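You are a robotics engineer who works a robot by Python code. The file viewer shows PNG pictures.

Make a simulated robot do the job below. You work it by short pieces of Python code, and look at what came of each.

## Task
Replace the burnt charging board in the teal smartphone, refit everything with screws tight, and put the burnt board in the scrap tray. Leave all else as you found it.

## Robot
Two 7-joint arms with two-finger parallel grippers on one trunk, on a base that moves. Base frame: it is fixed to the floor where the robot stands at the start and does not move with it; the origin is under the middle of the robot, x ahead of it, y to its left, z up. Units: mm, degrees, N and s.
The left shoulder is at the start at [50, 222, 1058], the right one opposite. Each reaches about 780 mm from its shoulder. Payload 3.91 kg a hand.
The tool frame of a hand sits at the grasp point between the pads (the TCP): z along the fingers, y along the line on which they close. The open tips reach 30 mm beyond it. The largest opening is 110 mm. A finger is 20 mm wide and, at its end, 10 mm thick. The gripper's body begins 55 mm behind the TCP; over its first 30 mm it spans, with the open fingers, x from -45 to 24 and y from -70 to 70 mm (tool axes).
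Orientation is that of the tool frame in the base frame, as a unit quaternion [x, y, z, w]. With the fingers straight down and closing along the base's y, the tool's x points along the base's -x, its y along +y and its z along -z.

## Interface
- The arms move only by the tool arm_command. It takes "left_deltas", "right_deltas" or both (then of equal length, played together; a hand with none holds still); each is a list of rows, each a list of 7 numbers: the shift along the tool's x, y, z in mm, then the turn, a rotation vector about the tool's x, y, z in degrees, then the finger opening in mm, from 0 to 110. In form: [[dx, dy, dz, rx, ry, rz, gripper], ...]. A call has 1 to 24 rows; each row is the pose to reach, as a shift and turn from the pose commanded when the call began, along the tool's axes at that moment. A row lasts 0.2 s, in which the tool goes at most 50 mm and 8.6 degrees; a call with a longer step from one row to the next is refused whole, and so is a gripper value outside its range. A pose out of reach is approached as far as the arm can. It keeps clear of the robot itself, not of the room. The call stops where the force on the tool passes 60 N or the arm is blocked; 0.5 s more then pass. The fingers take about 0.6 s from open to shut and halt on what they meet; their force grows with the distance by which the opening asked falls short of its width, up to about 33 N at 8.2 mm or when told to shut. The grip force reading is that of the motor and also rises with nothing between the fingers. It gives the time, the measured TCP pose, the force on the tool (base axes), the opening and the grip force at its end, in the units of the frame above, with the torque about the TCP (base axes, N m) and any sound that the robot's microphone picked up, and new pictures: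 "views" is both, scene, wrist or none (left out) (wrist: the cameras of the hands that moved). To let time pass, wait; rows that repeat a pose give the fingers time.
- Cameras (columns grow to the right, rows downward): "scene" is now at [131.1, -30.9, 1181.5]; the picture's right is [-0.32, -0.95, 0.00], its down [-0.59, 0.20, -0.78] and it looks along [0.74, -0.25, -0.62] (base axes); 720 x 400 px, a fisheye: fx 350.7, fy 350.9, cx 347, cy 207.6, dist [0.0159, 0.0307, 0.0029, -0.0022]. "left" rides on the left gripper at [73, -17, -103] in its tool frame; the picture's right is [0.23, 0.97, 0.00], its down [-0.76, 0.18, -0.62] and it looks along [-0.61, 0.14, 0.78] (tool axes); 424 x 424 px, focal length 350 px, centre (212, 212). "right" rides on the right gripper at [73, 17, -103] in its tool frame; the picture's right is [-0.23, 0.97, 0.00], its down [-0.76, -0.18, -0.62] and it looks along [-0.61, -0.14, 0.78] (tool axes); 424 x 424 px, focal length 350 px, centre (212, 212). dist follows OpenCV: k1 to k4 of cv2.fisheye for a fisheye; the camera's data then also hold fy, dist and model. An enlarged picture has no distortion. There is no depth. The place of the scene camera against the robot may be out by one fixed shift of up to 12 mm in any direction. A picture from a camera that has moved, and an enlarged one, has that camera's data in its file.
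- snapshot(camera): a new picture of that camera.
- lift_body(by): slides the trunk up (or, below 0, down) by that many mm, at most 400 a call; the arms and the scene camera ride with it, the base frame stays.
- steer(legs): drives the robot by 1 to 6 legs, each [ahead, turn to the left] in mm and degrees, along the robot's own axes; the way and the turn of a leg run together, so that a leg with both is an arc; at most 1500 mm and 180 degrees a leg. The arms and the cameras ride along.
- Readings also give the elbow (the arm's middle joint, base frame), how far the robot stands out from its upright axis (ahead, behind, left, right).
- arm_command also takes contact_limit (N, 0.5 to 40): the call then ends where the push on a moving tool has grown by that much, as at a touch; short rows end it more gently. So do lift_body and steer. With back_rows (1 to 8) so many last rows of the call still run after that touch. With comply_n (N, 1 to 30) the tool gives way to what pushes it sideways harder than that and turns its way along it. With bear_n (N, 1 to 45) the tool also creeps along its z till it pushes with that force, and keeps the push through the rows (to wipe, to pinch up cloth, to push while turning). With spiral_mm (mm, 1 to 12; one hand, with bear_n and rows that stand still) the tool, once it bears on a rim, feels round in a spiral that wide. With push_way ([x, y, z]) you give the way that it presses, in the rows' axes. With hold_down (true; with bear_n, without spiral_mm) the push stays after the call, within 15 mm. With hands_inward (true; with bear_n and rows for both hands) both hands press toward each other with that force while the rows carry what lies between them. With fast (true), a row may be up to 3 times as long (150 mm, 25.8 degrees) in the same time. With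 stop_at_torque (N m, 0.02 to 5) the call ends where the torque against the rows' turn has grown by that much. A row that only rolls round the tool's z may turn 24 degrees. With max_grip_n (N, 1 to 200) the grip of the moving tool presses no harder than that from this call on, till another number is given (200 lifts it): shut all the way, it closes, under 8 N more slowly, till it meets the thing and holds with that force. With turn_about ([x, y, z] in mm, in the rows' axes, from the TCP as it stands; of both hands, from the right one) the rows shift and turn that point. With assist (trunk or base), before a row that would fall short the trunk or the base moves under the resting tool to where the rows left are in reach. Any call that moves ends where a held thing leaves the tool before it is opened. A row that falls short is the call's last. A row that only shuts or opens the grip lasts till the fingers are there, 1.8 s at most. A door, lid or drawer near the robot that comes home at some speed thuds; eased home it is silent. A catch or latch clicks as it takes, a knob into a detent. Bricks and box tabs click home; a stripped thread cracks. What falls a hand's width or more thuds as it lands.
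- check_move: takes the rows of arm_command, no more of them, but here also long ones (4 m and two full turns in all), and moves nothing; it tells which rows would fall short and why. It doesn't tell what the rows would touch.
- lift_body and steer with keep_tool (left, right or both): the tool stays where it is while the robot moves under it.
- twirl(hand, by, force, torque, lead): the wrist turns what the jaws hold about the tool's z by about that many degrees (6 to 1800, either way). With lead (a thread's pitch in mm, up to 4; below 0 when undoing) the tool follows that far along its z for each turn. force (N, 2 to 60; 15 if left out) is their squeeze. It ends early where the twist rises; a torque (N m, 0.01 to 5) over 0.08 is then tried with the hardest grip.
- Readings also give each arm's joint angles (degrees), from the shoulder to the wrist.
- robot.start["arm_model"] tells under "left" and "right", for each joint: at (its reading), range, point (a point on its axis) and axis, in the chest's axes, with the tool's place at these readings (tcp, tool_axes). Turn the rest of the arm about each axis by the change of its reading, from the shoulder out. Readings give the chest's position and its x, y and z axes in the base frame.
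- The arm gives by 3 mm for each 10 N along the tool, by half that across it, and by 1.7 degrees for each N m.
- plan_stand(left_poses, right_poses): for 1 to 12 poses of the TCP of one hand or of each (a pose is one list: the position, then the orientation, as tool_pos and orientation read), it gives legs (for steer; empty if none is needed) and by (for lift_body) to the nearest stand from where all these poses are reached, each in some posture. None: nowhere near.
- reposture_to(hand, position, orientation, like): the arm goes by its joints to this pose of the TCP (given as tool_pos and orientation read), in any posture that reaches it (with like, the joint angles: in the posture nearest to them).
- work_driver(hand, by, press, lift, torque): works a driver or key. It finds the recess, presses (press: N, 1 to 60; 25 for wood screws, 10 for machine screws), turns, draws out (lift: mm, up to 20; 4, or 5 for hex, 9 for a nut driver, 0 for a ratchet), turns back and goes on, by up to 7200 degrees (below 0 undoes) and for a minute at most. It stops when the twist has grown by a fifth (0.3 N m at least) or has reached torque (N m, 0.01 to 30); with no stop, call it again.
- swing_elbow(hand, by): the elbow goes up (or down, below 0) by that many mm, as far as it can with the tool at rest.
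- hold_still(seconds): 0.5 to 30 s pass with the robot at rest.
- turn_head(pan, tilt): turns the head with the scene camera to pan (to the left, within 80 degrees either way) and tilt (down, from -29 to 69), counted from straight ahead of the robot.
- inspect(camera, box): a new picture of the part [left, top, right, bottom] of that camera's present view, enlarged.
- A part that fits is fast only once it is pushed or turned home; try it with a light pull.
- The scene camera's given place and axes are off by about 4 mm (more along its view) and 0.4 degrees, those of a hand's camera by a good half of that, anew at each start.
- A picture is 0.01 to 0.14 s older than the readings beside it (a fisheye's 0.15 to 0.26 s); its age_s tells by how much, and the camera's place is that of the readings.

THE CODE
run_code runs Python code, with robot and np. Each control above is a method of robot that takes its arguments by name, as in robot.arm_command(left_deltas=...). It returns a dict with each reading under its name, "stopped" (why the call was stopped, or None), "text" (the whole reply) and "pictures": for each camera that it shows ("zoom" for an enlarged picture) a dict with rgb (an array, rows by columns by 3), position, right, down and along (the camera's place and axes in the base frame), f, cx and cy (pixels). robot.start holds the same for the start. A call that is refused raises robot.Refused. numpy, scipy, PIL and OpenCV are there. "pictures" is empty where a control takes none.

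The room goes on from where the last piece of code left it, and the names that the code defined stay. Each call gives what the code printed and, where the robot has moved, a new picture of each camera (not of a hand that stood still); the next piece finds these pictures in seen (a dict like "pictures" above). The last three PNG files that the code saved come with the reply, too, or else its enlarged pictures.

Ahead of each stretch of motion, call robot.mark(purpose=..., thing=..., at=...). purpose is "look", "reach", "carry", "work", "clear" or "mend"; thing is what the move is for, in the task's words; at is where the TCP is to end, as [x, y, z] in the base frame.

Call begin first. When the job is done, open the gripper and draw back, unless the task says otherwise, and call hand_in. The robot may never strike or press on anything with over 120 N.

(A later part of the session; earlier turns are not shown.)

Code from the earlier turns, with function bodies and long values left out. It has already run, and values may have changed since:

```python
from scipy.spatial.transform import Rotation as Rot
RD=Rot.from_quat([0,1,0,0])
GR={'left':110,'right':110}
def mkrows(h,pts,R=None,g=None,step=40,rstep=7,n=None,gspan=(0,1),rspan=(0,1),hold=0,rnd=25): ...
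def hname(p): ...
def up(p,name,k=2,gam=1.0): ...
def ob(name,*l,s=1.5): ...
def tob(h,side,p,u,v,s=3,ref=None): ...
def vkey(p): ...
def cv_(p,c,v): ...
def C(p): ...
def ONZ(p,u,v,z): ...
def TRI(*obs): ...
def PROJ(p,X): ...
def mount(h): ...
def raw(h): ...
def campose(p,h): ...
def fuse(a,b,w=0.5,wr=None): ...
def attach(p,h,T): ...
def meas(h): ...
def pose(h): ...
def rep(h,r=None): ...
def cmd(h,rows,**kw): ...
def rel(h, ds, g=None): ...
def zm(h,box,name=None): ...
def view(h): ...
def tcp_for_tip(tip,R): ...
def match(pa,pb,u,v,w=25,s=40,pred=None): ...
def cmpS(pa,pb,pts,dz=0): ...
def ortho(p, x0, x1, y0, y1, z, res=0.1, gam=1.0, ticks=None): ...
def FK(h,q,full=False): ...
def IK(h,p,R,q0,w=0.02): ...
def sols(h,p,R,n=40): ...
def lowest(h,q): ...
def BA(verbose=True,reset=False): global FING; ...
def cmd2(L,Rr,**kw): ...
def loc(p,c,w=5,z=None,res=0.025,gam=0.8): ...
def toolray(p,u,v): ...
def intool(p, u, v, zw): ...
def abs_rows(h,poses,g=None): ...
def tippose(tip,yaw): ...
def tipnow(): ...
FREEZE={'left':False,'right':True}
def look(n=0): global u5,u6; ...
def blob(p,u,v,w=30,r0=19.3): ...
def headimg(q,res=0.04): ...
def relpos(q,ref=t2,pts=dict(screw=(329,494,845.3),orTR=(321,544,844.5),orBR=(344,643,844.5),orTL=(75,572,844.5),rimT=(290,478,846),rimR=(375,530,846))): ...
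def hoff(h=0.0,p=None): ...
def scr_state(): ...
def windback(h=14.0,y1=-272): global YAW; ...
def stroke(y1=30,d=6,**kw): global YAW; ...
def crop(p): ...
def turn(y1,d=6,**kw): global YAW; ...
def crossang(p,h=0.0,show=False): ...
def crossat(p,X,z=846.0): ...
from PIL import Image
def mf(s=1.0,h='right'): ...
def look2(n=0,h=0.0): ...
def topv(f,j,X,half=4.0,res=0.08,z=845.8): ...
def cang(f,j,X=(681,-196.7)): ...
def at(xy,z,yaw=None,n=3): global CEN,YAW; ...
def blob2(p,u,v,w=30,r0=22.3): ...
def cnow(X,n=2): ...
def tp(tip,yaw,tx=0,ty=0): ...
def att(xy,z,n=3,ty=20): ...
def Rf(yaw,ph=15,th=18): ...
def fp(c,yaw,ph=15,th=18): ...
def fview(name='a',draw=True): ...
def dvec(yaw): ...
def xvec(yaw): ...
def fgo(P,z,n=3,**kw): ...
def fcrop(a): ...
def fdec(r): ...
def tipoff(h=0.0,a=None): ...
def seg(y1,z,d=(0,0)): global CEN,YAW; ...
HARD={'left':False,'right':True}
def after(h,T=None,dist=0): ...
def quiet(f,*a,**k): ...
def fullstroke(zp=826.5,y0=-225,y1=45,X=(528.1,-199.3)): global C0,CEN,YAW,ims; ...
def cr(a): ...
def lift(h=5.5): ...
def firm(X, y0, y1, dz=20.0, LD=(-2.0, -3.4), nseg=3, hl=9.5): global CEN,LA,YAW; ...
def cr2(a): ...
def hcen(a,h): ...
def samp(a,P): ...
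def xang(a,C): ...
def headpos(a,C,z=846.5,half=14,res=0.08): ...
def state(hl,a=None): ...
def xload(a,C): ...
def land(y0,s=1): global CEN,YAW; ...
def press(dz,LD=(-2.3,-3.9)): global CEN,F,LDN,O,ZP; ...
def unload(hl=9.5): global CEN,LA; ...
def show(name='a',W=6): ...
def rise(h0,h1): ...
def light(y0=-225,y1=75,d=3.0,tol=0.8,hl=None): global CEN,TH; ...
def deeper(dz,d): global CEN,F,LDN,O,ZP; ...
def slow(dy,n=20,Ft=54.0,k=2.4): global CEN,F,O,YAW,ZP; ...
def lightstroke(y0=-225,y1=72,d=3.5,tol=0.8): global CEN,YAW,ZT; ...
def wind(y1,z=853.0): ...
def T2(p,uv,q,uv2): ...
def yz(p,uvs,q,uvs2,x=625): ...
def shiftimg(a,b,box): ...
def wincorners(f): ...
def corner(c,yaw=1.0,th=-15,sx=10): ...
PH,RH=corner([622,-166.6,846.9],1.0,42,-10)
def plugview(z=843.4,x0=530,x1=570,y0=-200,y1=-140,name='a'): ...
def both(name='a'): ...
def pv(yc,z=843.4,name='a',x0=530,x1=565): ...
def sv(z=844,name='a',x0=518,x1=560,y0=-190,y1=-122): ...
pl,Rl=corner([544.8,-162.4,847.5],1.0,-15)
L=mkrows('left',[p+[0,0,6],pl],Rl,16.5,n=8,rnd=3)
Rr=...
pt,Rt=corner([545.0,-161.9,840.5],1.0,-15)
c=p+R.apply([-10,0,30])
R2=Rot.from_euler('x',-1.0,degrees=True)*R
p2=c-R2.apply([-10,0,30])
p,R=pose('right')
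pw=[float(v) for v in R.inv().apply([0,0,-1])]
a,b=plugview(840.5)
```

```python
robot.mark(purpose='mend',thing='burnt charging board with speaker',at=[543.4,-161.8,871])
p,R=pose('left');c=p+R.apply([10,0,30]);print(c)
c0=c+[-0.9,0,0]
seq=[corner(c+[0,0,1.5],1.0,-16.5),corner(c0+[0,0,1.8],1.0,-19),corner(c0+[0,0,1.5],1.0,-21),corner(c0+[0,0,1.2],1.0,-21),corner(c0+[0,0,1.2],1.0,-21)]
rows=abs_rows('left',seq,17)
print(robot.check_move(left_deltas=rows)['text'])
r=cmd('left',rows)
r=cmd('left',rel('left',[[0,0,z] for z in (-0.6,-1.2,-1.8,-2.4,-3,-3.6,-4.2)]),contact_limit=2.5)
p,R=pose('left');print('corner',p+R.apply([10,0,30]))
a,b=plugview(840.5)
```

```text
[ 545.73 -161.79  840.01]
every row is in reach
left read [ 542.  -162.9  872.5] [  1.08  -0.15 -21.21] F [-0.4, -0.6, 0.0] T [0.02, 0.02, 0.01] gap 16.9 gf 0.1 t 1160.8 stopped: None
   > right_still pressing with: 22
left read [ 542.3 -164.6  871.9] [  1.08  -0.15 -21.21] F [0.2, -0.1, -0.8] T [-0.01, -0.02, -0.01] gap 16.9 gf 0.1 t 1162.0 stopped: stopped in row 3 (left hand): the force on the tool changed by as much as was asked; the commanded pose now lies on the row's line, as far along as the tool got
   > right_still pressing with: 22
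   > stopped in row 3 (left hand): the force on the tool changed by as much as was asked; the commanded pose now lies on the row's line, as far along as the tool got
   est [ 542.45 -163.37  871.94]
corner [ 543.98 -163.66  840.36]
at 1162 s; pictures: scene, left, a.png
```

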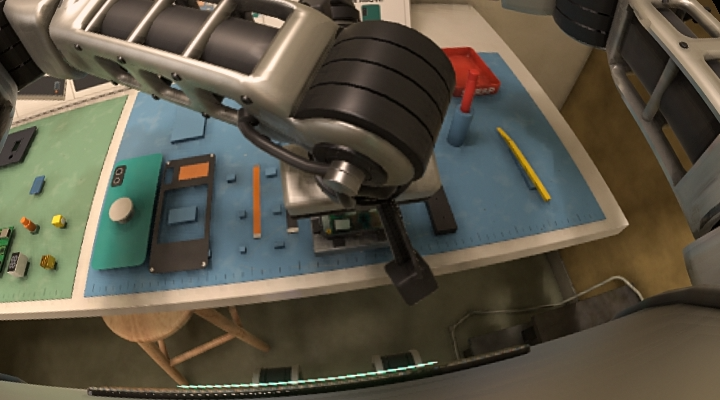

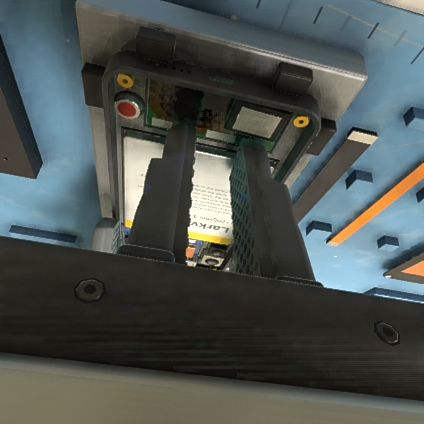

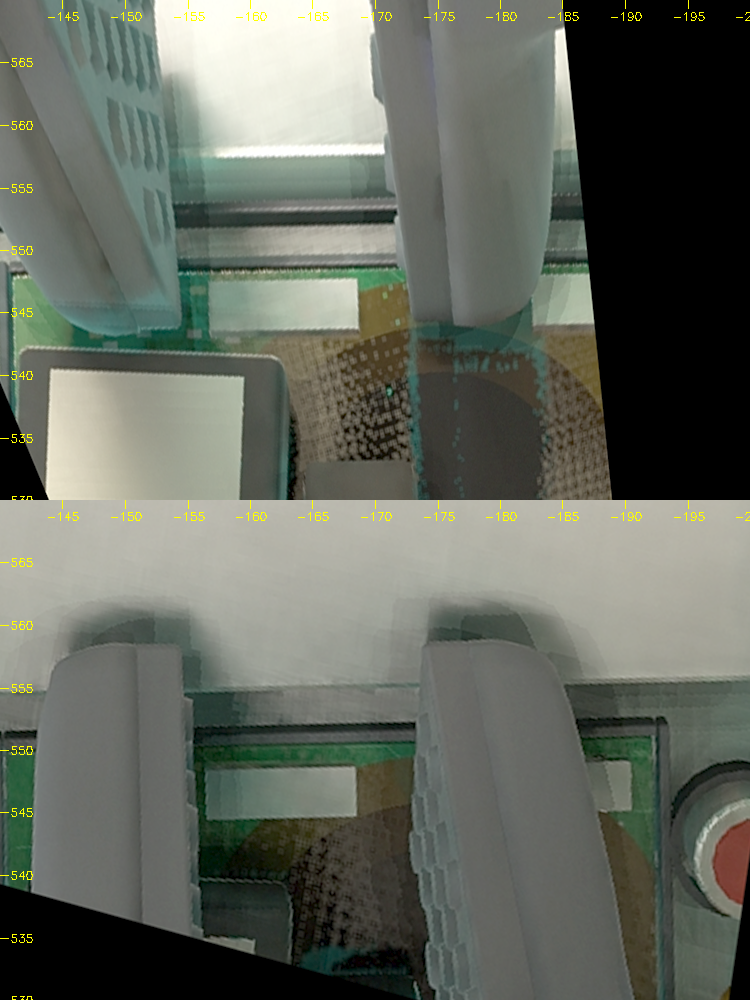

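```python
r=cmd('left',rel('left',[[-0.5,1.0,0.2],[-0.8,1.1,-0.5],[-0.8,1.1,-0.7],[-0.8,1.1,-0.7]],17))
r=cmd('left',rel('left',[[0,0,0]]*5,9.5),max_grip_n=6)
a,b=plugview(840.5)
```

```text
left read [ 542.7 -161.9  871.4] [  1.17  -0.01 -21.2 ] F [1.2, -0.8, 2.2] T [0.01, -0.03, 0.02] gap 17.2 gf 0.1 t 1162.8 stopped: None
   > right_still pressing with: 22
left read [ 542.7 -161.9  871.3] [  0.94  -0.06 -21.2 ] F [-0.8, -1.5, 0.9] T [-0.03, 0.06, 0.0] gap 8.2 gf 0.0 t 1164.5 stopped: None
   > left_mean force: [0.06, 0.28, 1.72]
   > right_mean force: [-0.57, -1.1, 22.6]
   > right_still pressing with: 22
at 1165 s; pictures: scene, left, a.png
```

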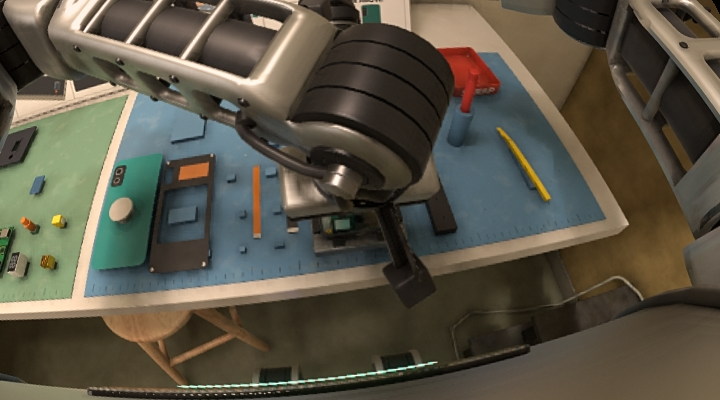

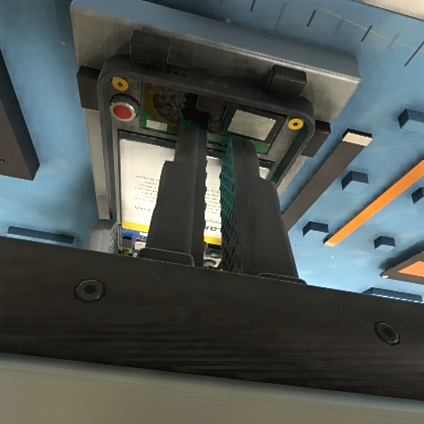

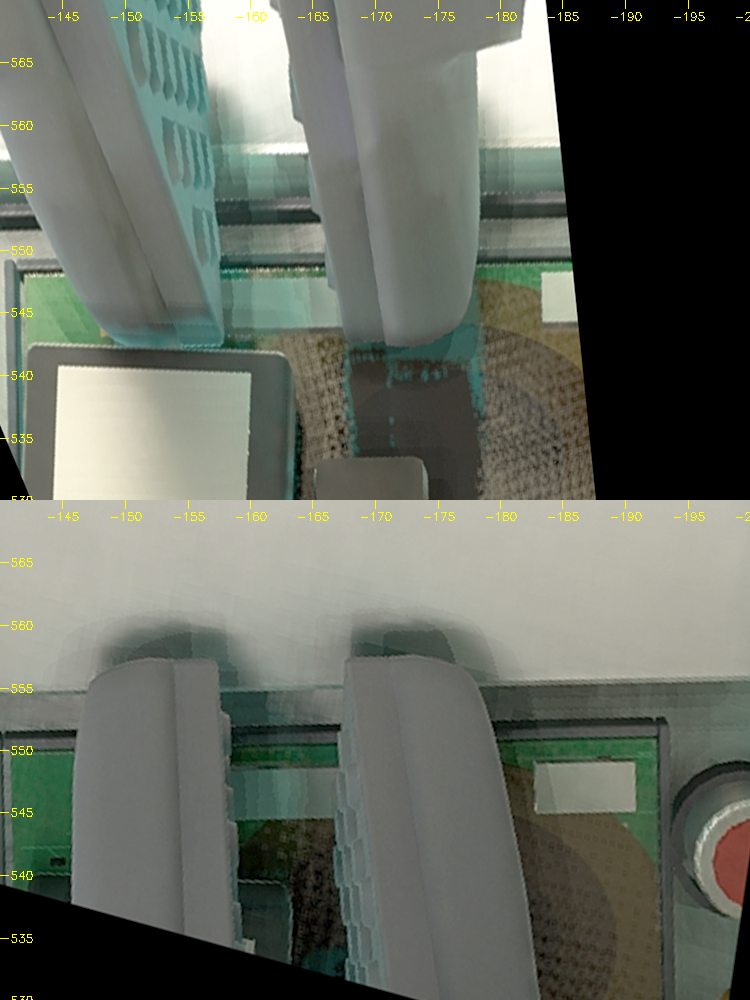

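```python
robot.mark(purpose='mend',thing='speaker',at=[539,-174,872.5])
r=cmd('left',rel('left',[[0.3,-0.5,1.5],[0.6,-6,1.9],[0.4,-11.5,1.8],[0,-12,1.8]],9.5))
r=cmd('left',rel('left',[[x,0,0] for x in (-0.8,-1.5,-2.1,-2.7,-3.3,-3.9,-3.9)],9.5),contact_limit=3.0)
def sv2(z=843.4,name='a',x0=518,x1=556,y0=-190,y1=-122):
    a=zm('left',[150,70,320,170]);b=zm('scene',[320,195,385,240])
    Image.fromarray(np.vstack([ortho(a,x0,x1,y0,y1,z,0.08,0.6,5),ortho(b,x0,x1,y0,y1,z,0.08,0.55,5)])).save(name+'.png');return a,b
a,b=sv2()
```

```text
left read [ 542.1 -173.3  871.9] [  0.94  -0.06 -21.2 ] F [0.3, 0.9, 0.0] T [0.0, 0.0, 0.01] gap 8.2 gf 0.1 t 1165.8 stopped: None
   > right_still pressing with: 22
left read [ 538.8 -173.2  873.5] [  0.94  -0.06 -21.2 ] F [0.5, 0.0, 0.5] T [0.0, -0.01, 0.01] gap 8.2 gf 0.1 t 1167.3 stopped: None
   > right_still pressing with: 22
at 1167 s; pictures: scene, left, a.png
```

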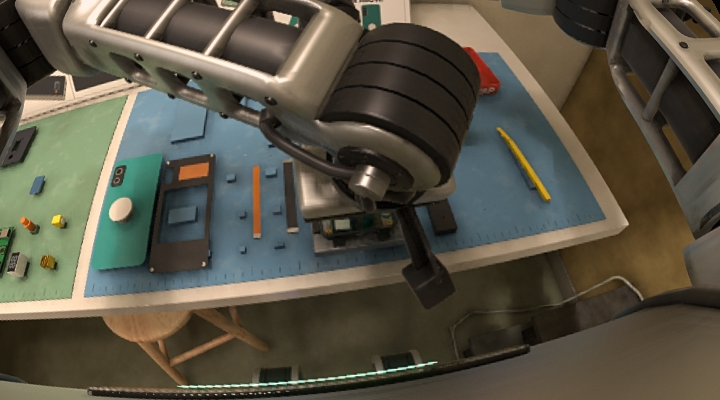

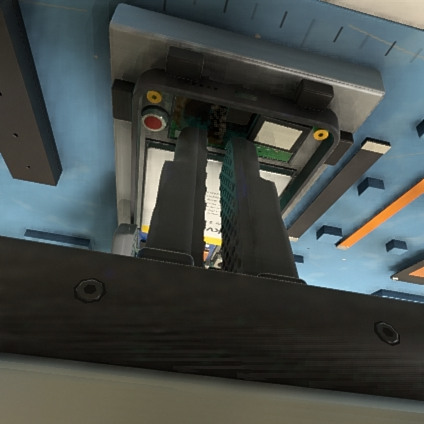

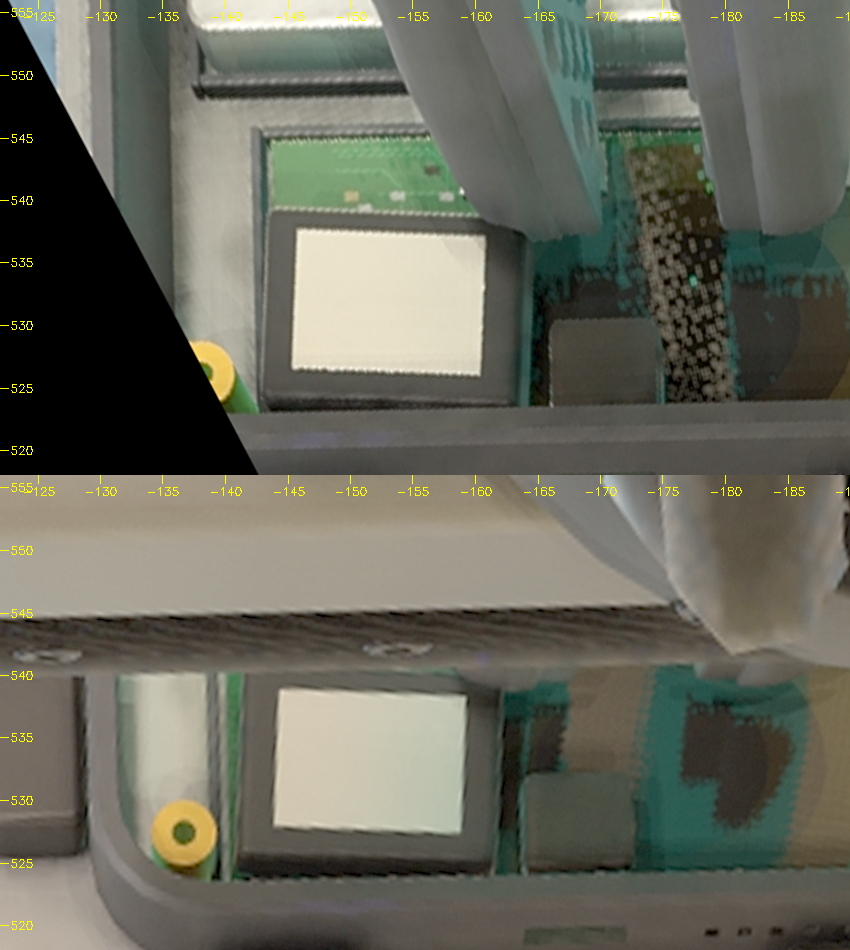

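```python
r=cmd('left',rel('left',[[x,0,-0.6] for x in (-0.6,-1.2,-1.8,-2.4,-3.0,-3.0)],9.5),contact_limit=3.0)
a,b=sv2()
```

```text
left read [ 538.4 -173.3  873.3] [  0.94  -0.06 -21.32] F [0.8, 1.0, 3.0] T [0.04, -0.02, -0.01] gap 8.3 gf 0.6 t 1168.5 stopped: stopped in row 3 (left hand): the force on the tool changed by as much as was asked; the commanded pose now lies on the row's line, as far along as the tool got
   > right_still pressing with: 22
   > stopped in row 3 (left hand): the force on the tool changed by as much as was asked; the commanded pose now lies on the row's line, as far along as the tool got
   est [ 538.56 -173.2   873.62]
at 1168 s; pictures: scene, a.png
```

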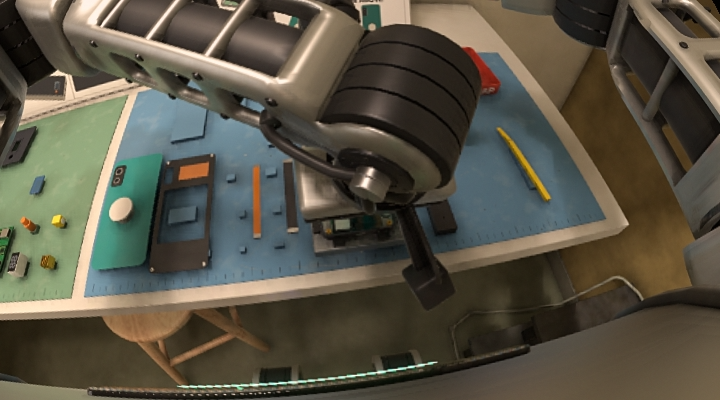

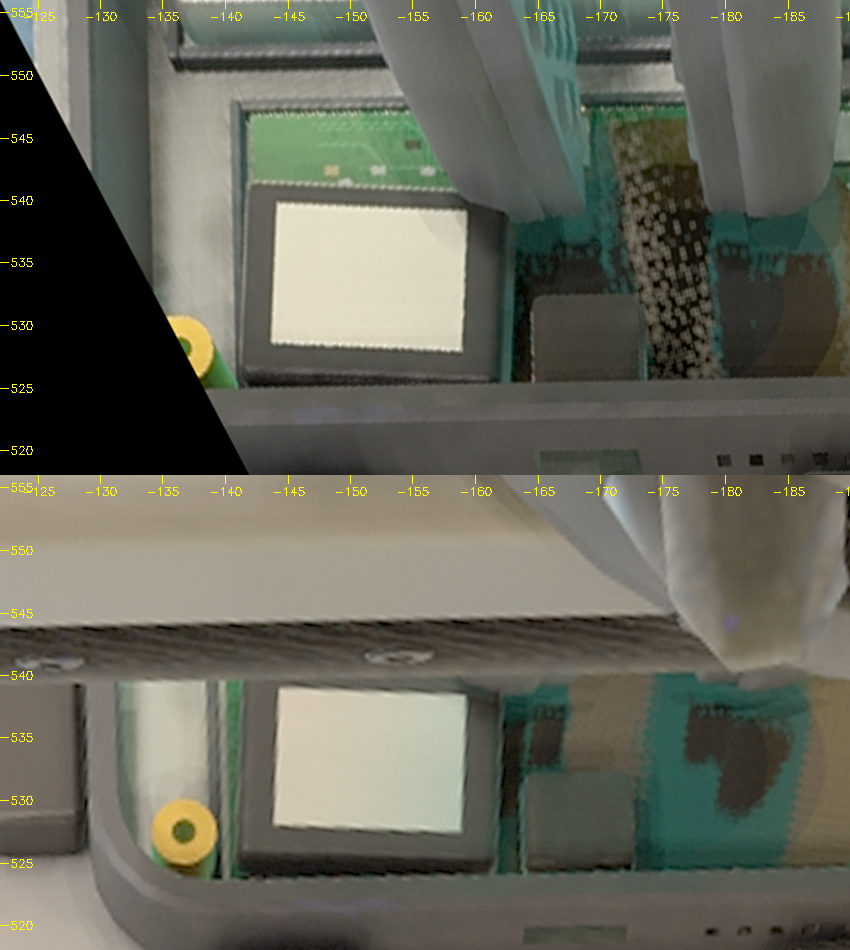

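```python
r=cmd('left',rel('left',[[-0.4,0,0.6],[-1.0,0,0.7],[-1.6,0,0.7],[-2.0,0,0.7],[-2.0,0,0.7],[-2.0,0,0.7],[-2.0,0,0.7]],9.5))
a,b=sv2()
```

```text
left read [ 537.7 -172.1  872.4] [  0.94  -0.05 -21.43] F [2.9, -0.1, -0.3] T [-0.02, -0.09, -0.07] gap 8.2 gf 0.0 t 1169.9 stopped: None
   > left_mean force: [3.25, 0.19, -0.39]
   > right_mean force: [-1.23, -1.15, 23.13]
   > right_still pressing with: 22
at 1170 s; pictures: scene, a.png
```

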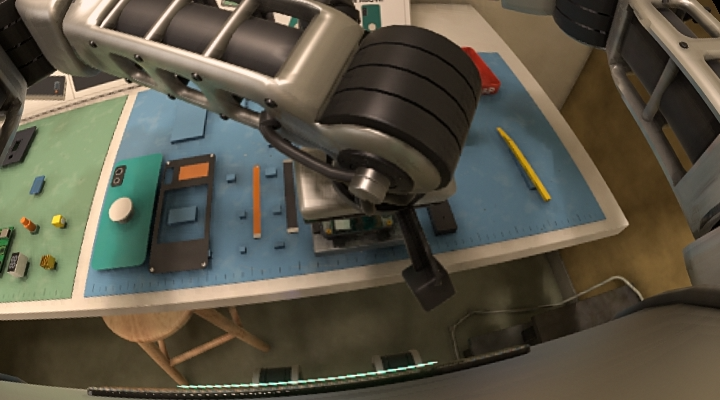

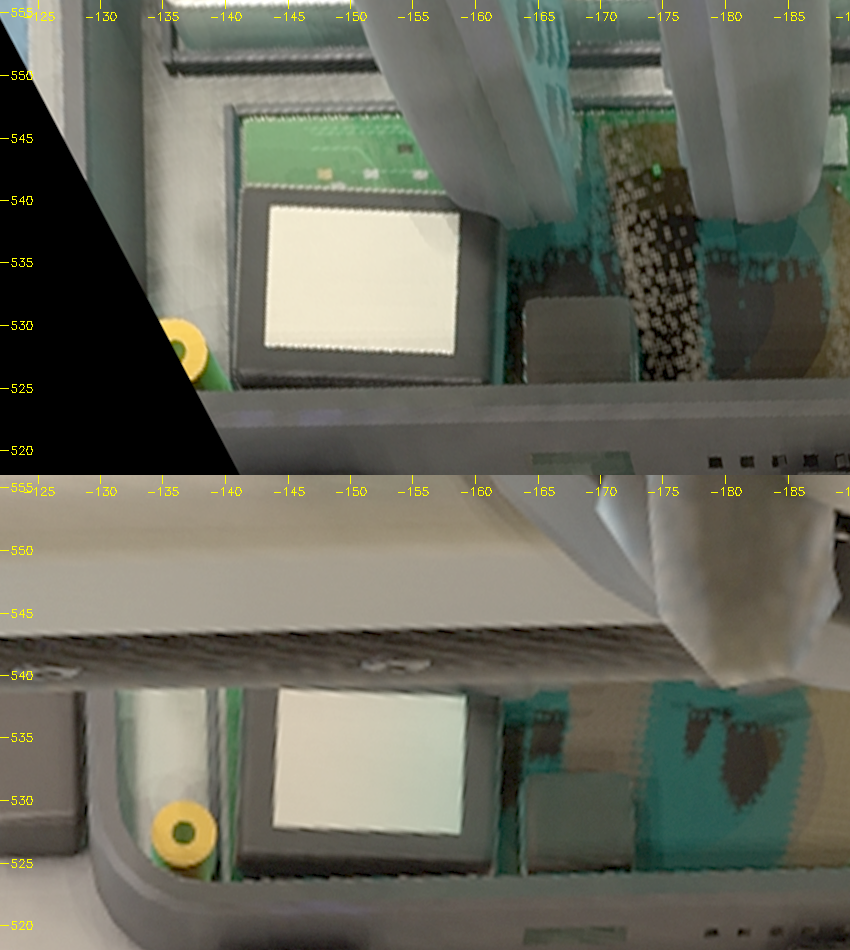

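```python
r=cmd('left',rel('left',[[-0.8,0,-0.1],[-1.6,0,-0.2],[-2.2,0,-0.2],[-2.2,0,-0.2],[-2.2,0,-0.2],[-2.2,0,-0.2]],9.5))
a,b=sv2()
```

```text
left read [ 537.1 -173.3  872. ] [  0.94  -0.05 -21.68] F [6.4, 1.5, 0.8] T [0.06, -0.15, -0.11] gap 8.3 gf 1.0 t 1171.2 stopped: None
   > left_mean force: [6.37, 0.91, 1.73]
   > right_mean force: [-1.61, -1.16, 23.04]
   > right_still pressing with: 22
at 1171 s; pictures: scene, a.png
```

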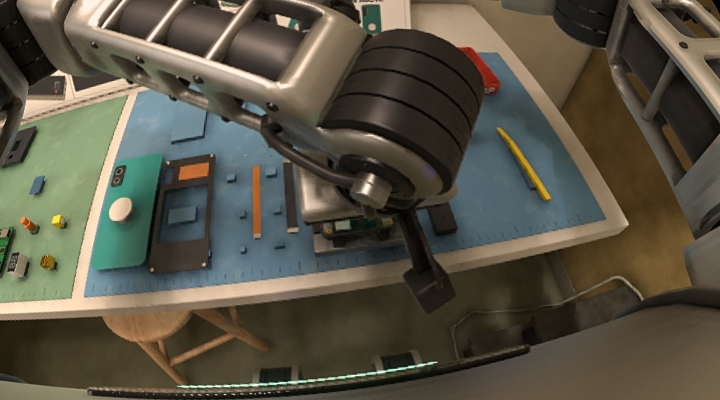

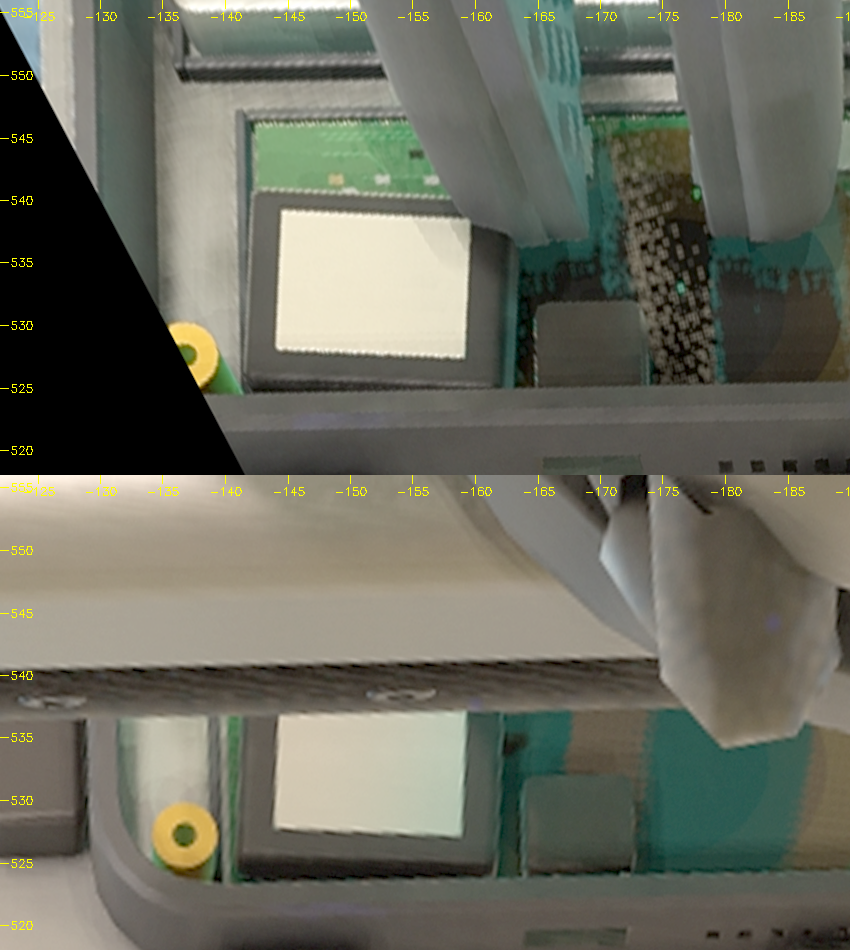

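```python
r=cmd('left',rel('left',[[-0.4,0,0.7],[-0.8,0,1.4],[-1.1,0,2.0],[-1.3,0,2.5],[-1.3,0,2.5],[-1.3,0,2.5],[-1.3,0,2.5]],9.5))
a,b=sv2()
```

```text
left read [ 534.6 -173.8  873.6] [  0.97  -0.17 -21.68] F [5.1, -0.6, 0.0] T [-0.03, -0.16, -0.07] gap 8.3 gf 0.0 t 1172.7 stopped: None
   > left_mean force: [5.37, -0.96, 0.17]
   > right_mean force: [-1.57, -1.02, 23.26]
   > right_still pressing with: 22
   > heard: pop
at 1173 s; pictures: scene, a.png
```

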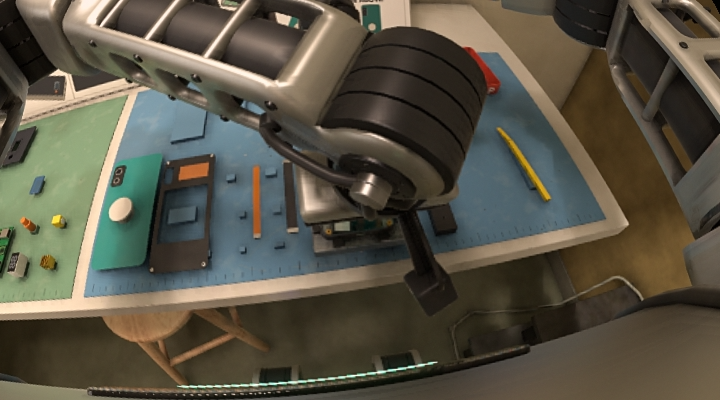

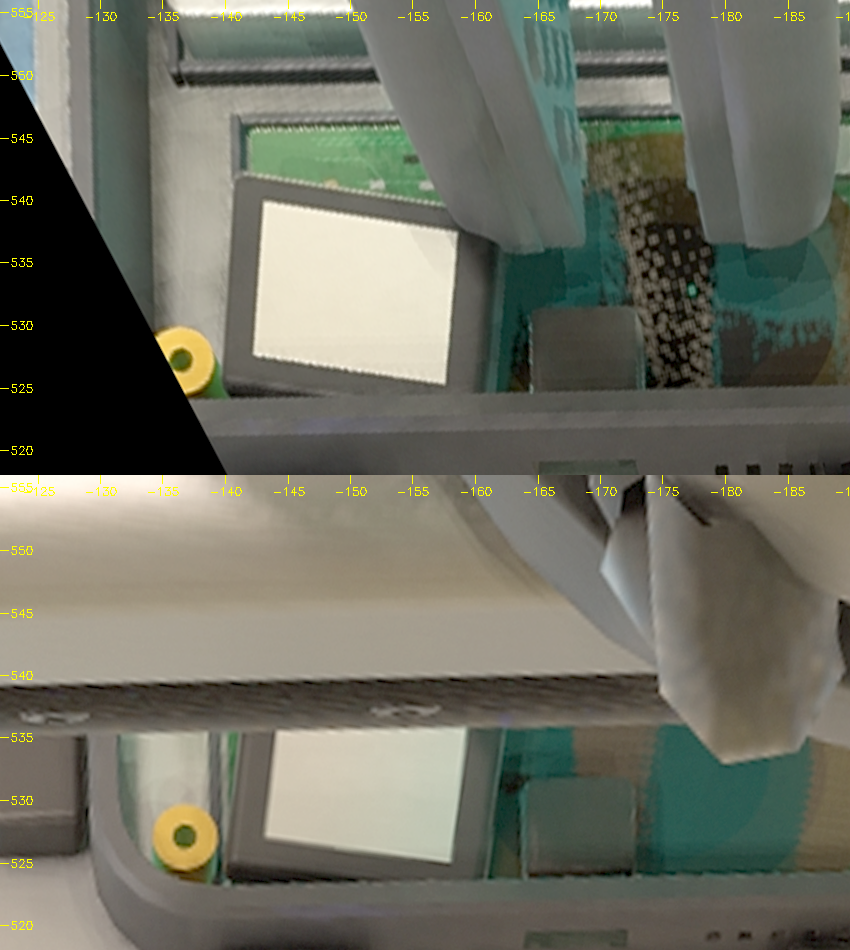

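```python
p,R=pose('left');print(p,p+R.apply([10,0,30]))
c=p+R.apply([10,0,30])
seq=[corner(cc_,1.0,-21) for cc_ in (c+[2,0,-0.8],c+[4.5,0,-1.8],[542,c[1]+1,842.2],[546,-168,842.2],[546.5,-160,842.2],[546,-156.3,842.2],[546,-156.3,842.2],[546,-156.3,842.2])]
rows=abs_rows('left',seq,9.5)
for i,g in zip(range(3,8),(13,21,26,26,26)): rows[i][6]=float(g)
r=cmd('left',rows,max_grip_n=20)
a,b=sv2()
```

```text
[ 533.06 -173.2   876.62] [ 534.66 -173.39  845.04]
left read [ 547.2 -155.9  873.4] [  1.1   -0.25 -21.9 ] F [12.2, -2.5, 1.4] T [-0.03, -0.32, -0.19] gap 25.7 gf 0.0 t 1174.5 stopped: None
   > left_mean force: [12.38, -2.26, 1.24]
   > right_mean force: [-3.0, -0.98, 23.91]
   > right_still pressing with: 22
at 1175 s; pictures: scene, left, a.png
```

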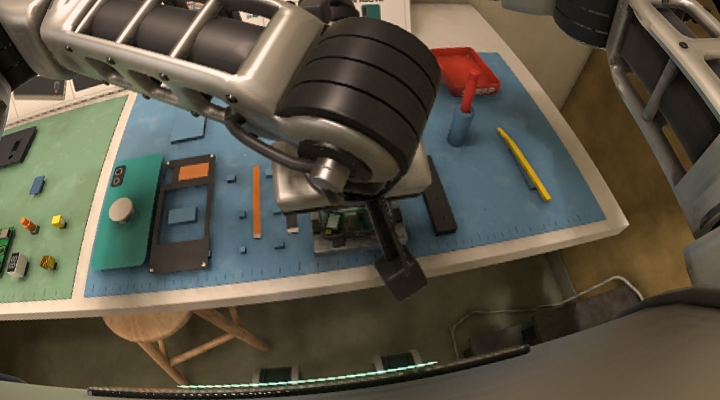

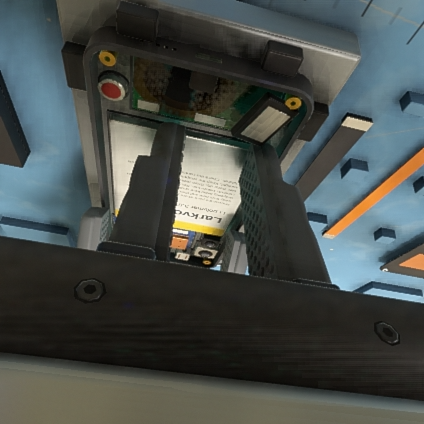

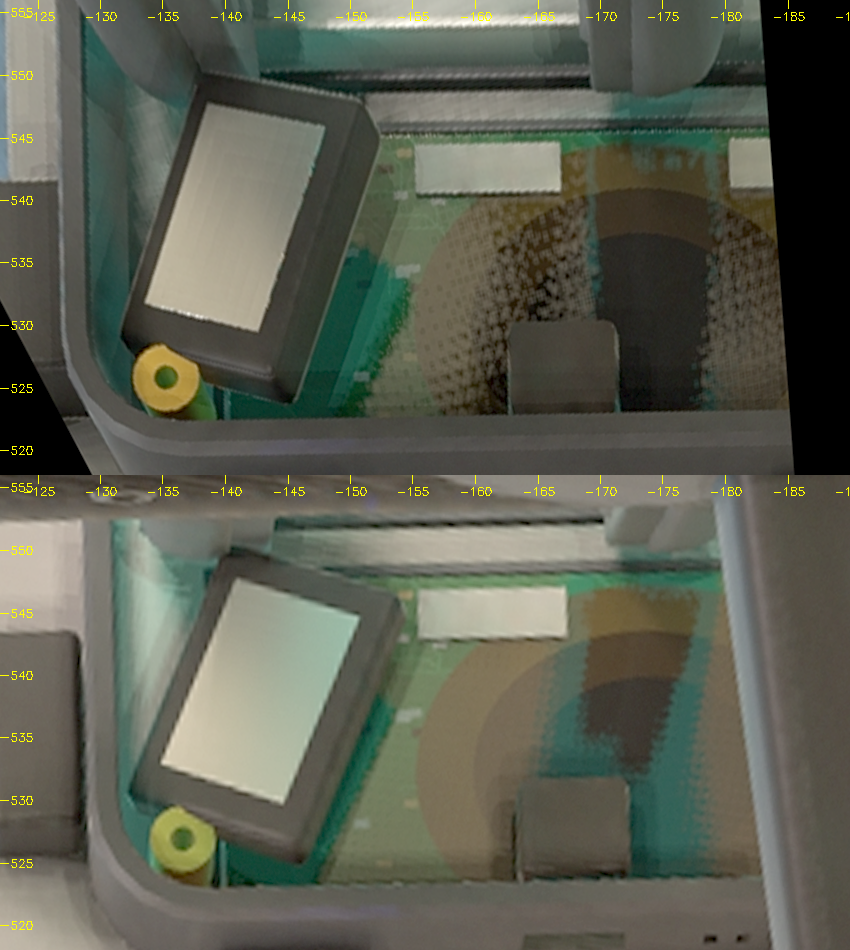

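```python
r=cmd('left',rel('left',[[2,-0.3,0],[4.5,-0.8,0.3],[6.5,-1.2,0.8],[8,-1.4,2],[8.5,-1.4,4],[8.5,-1.4,4],[8.5,-1.4,4]]))
after('left');p,R=pose('left');print(p,p+R.apply([10,0,30]))
def sv3(z=843.4,name='a',x0=518,x1=560,y0=-190,y1=-122):
    a=zm('left',[150,50,320,170]);b=zm('scene',[320,195,385,240])
    Image.fromarray(np.vstack([ortho(a,x0,x1,y0,y1,z,0.08,0.6,5),ortho(b,x0,x1,y0,y1,z,0.08,0.55,5)])).save(name+'.png');return a,b
a,b=sv3()
```

```text
left read [ 552.2 -158.6  874.8] [  1.17  -0.02 -21.09] F [-1.3, 0.0, 0.1] T [-0.01, -0.03, 0.02] gap 26.0 gf 0.1 t 1176.4 stopped: None
   > left_mean force: [0.11, -0.26, 0.03]
   > right_mean force: [-0.65, -2.12, 20.67]
   > right_still pressing with: 22
[ 552.79 -158.49  876.  ] [ 554.22 -158.7   844.41]
at 1176 s; pictures: scene, left, a.png
```

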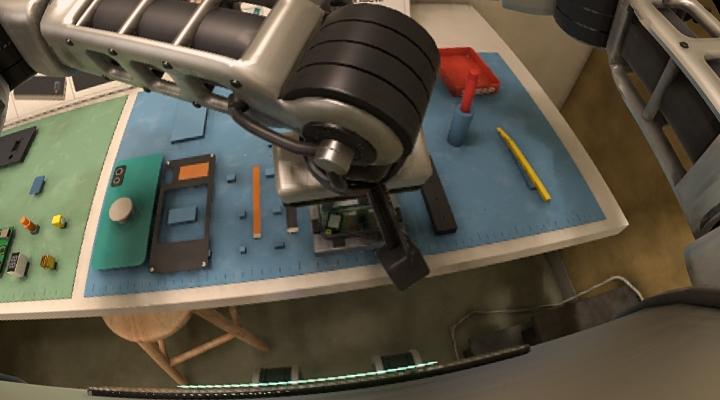

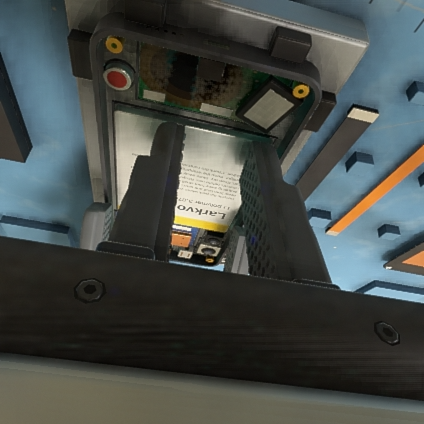

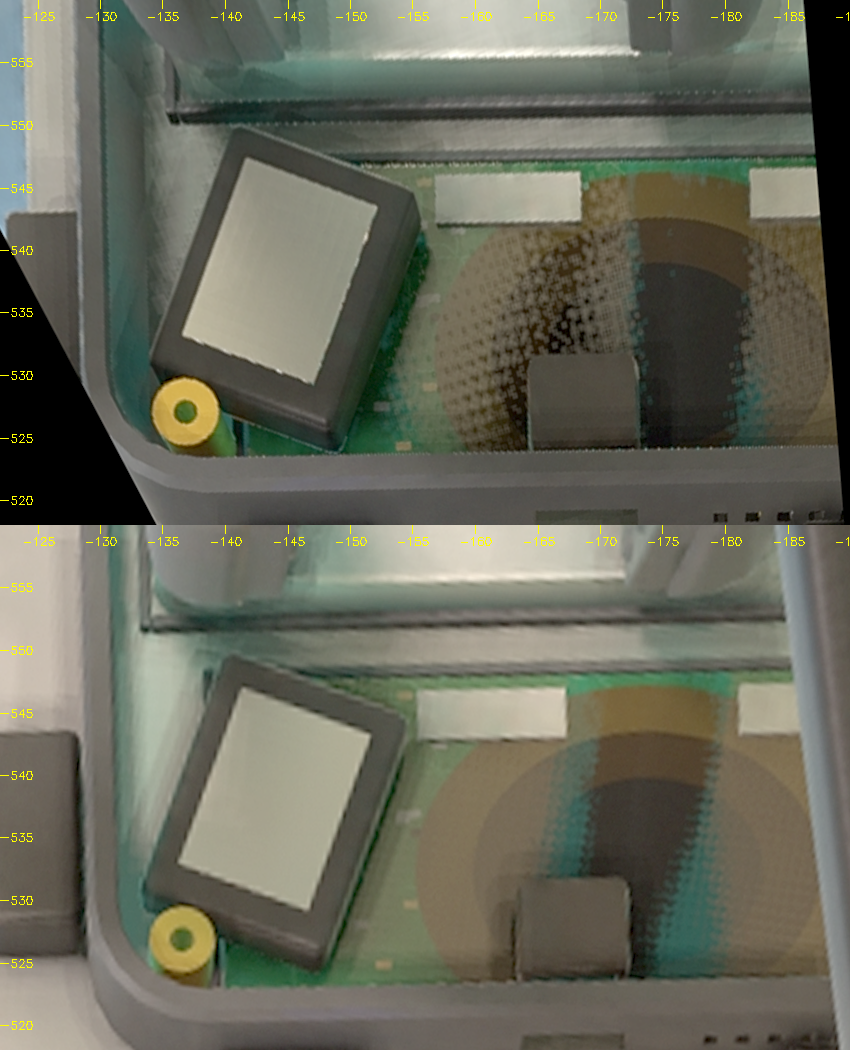

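```python
robot.mark(purpose='mend',thing='speaker',at=[543,-163,875])
def Rt_(yaw,pitch,roll=0): return Rot.from_euler('z',yaw,degrees=True)*Rot.from_euler('x',roll,degrees=True)*Rot.from_euler('y',pitch,degrees=True)*RD
def lc(c,yaw,pitch,roll,gap):
    R=Rt_(yaw,pitch,roll);return np.array(c,float)-R.apply([10,gap/2,30]),R
seq=[lc([553,-146,846.5],1,-19,1,22),lc([549,-146,847.5],1,-17,2.5,18),lc([543.5,-146,847.5],1,-15,4,14),lc([541.5,-146,846.8],1,-15,4,14),lc([541.5,-146,846.2],1,-15,4,14)]
rows=abs_rows('left',seq)
for i,g in enumerate((22,18,14,14,14)): rows[i][6]=float(g)
r=cmd('left',rows)
r=cmd('left',rel('left',[[0,0,z] for z in (-0.7,-1.4,-2.1,-2.8,-3.5,-4.2)]),contact_limit=2.0)
p,R=pose('left');print(p+R.apply([10,7,30]))
a,b=sv3()
```

```text
left read [ 543.4 -154.8  877.8] [ -0.18   4.02 -14.95] F [0.1, 0.7, -0.4] T [0.0, -0.03, -0.01] gap 13.7 gf 0.1 t 1177.5 stopped: None
   > right_still pressing with: 22
left read [ 544.1 -154.1  874.8] [ -0.18   4.02 -14.95] F [-0.6, -0.6, 0.4] T [0.0, -0.01, 0.01] gap 13.7 gf 0.0 t 1179.5 stopped: stopped in row 6 (left hand): the force on the tool changed by as much as was asked; the commanded pose now lies on the row's line, as far along as the tool got
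   > right_still pressing with: 22
   > stopped in row 6 (left hand): the force on the tool changed by as much as was asked; the commanded pose now lies on the row's line, as far along as the tool got
   est [ 544.23 -154.3   875.4 ]
[ 542.16 -145.18  844.39]
at 1179 s; pictures: scene, left, a.png
```

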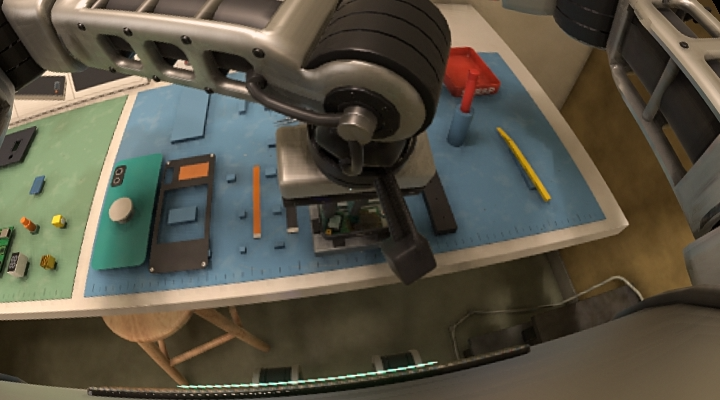

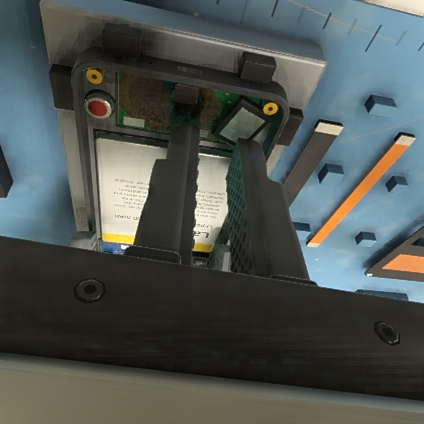

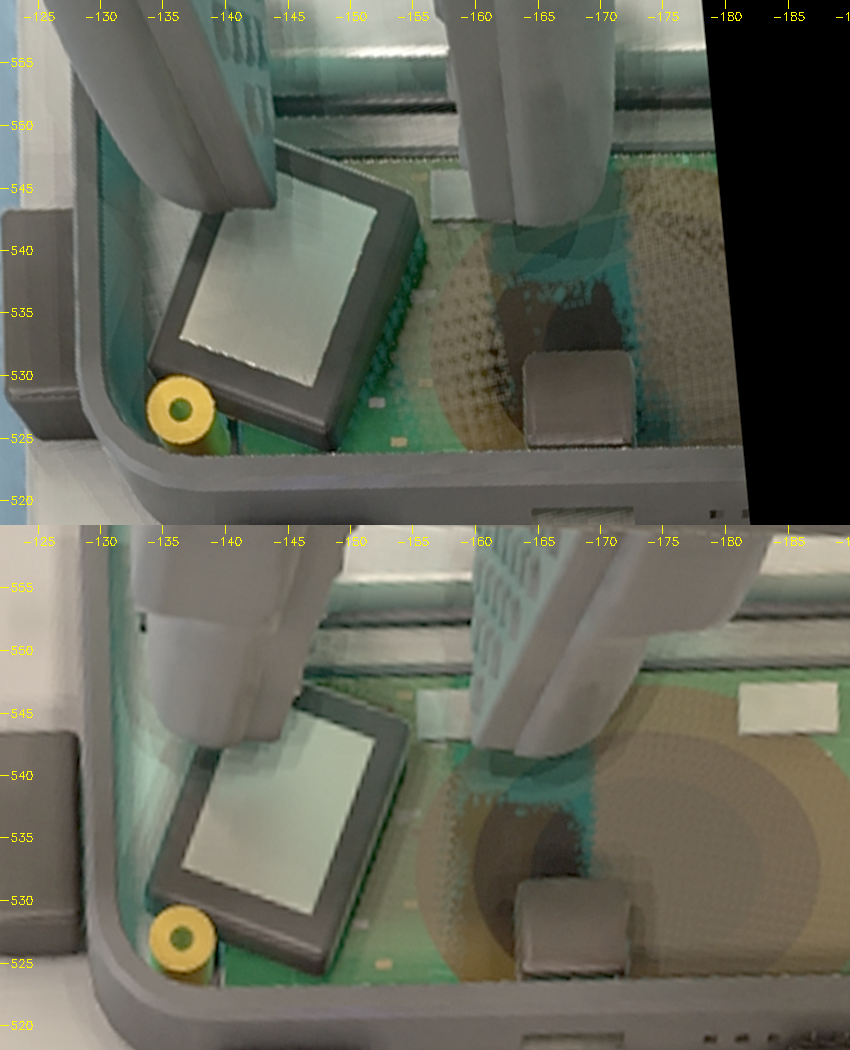

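```python
p,R=pose('left');pw=[float(v) for v in R.inv().apply([0,0,-1])]
r=cmd('left',rel('left',[[0,0,0],[0,0,0],[0.1,-1,0],[0.2,-2.5,0],[0.3,-4.2,0],[0.4,-6,0],[0.5,-7.7,0],[0.6,-9.2,0],[0.6,-10,0]]),bear_n=2,push_way=pw)
a,b=sv3()
```

```text
left read [ 544.5 -163.7  873.4] [ -0.2    4.14 -14.95] F [0.2, 0.4, 1.7] T [0.05, -0.02, 0.0] gap 14.5 gf 0.8 t 1181.8 stopped: None
   > right_still pressing with: 22
   est [ 544.54 -163.79  874.13]
at 1182 s; pictures: scene, left, a.png
```

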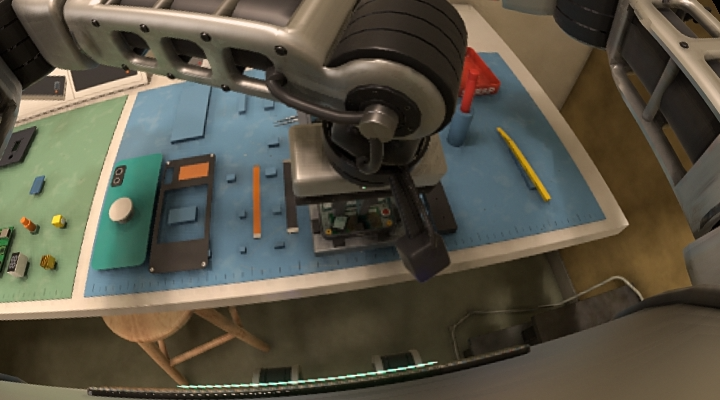

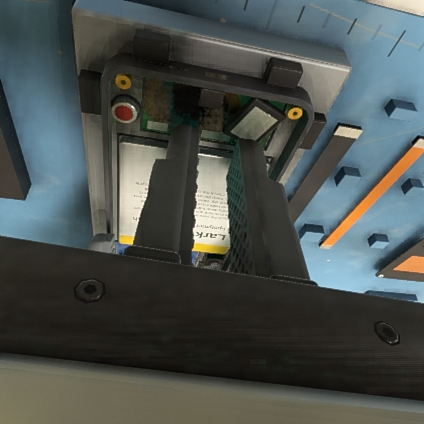

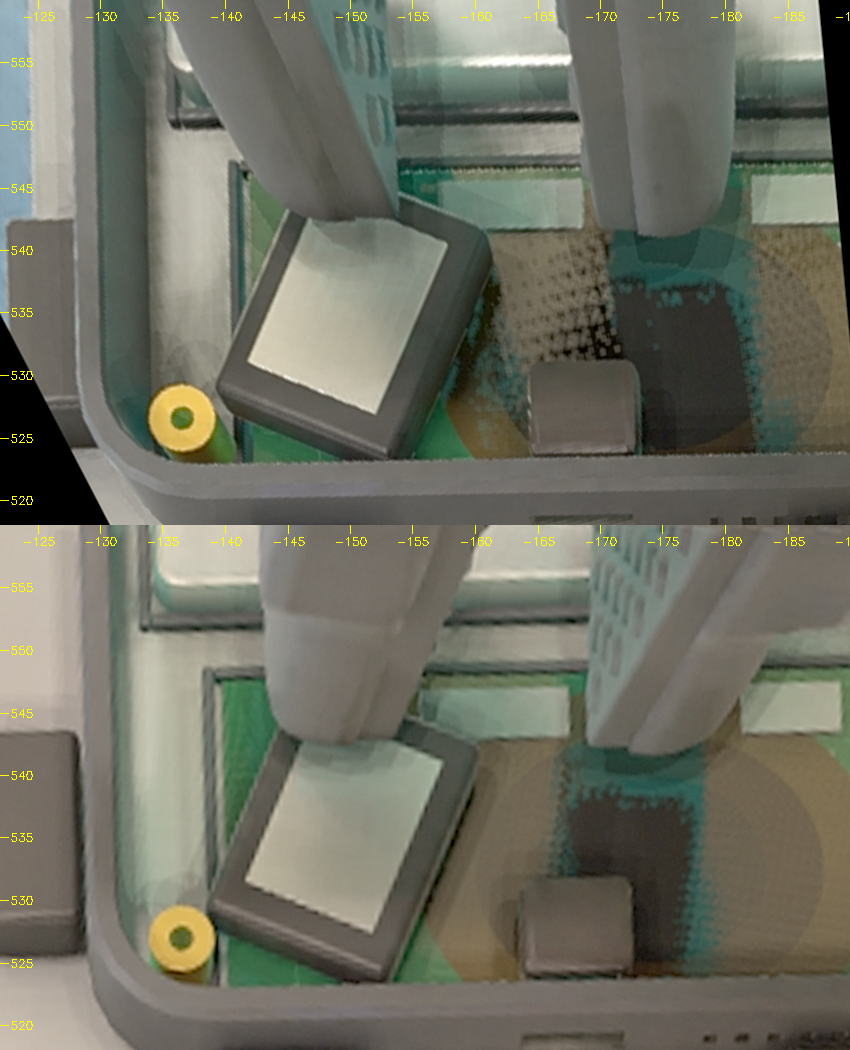

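```python
r=cmd('left',rel('left',[[0,0,0],[0.7,-0.8,0],[1.4,-1.7,0],[2.0,-2.6,0],[2.2,-2.8,0]]),bear_n=2,push_way=pw)
r=cmd('left',rel('left',[[0,0,1.5],[0,0,3.5],[0,0,5.5],[0,0,5.5]]))
after('left');p,R=pose('left');print(p+R.apply([10,7,30]))
a,b=sv3()
```

```text
left read [ 546.6 -166.3  874.6] [ -0.2    4.14 -14.95] F [-0.2, 0.9, 2.5] T [0.04, 0.0, 0.02] gap 14.5 gf 0.2 t 1183.0 stopped: None
   > right_still pressing with: 22
   est [ 546.31 -167.02  874.33]
left read [ 546.5 -165.5  878.2] [ -0.18   4.02 -14.84] F [-0.9, 0.0, 1.2] T [0.04, 0.03, 0.02] gap 13.9 gf 0.0 t 1183.8 stopped: None
   > right_still pressing with: 22
[ 544.39 -156.32  848.18]
at 1184 s; pictures: scene, left, a.png
```

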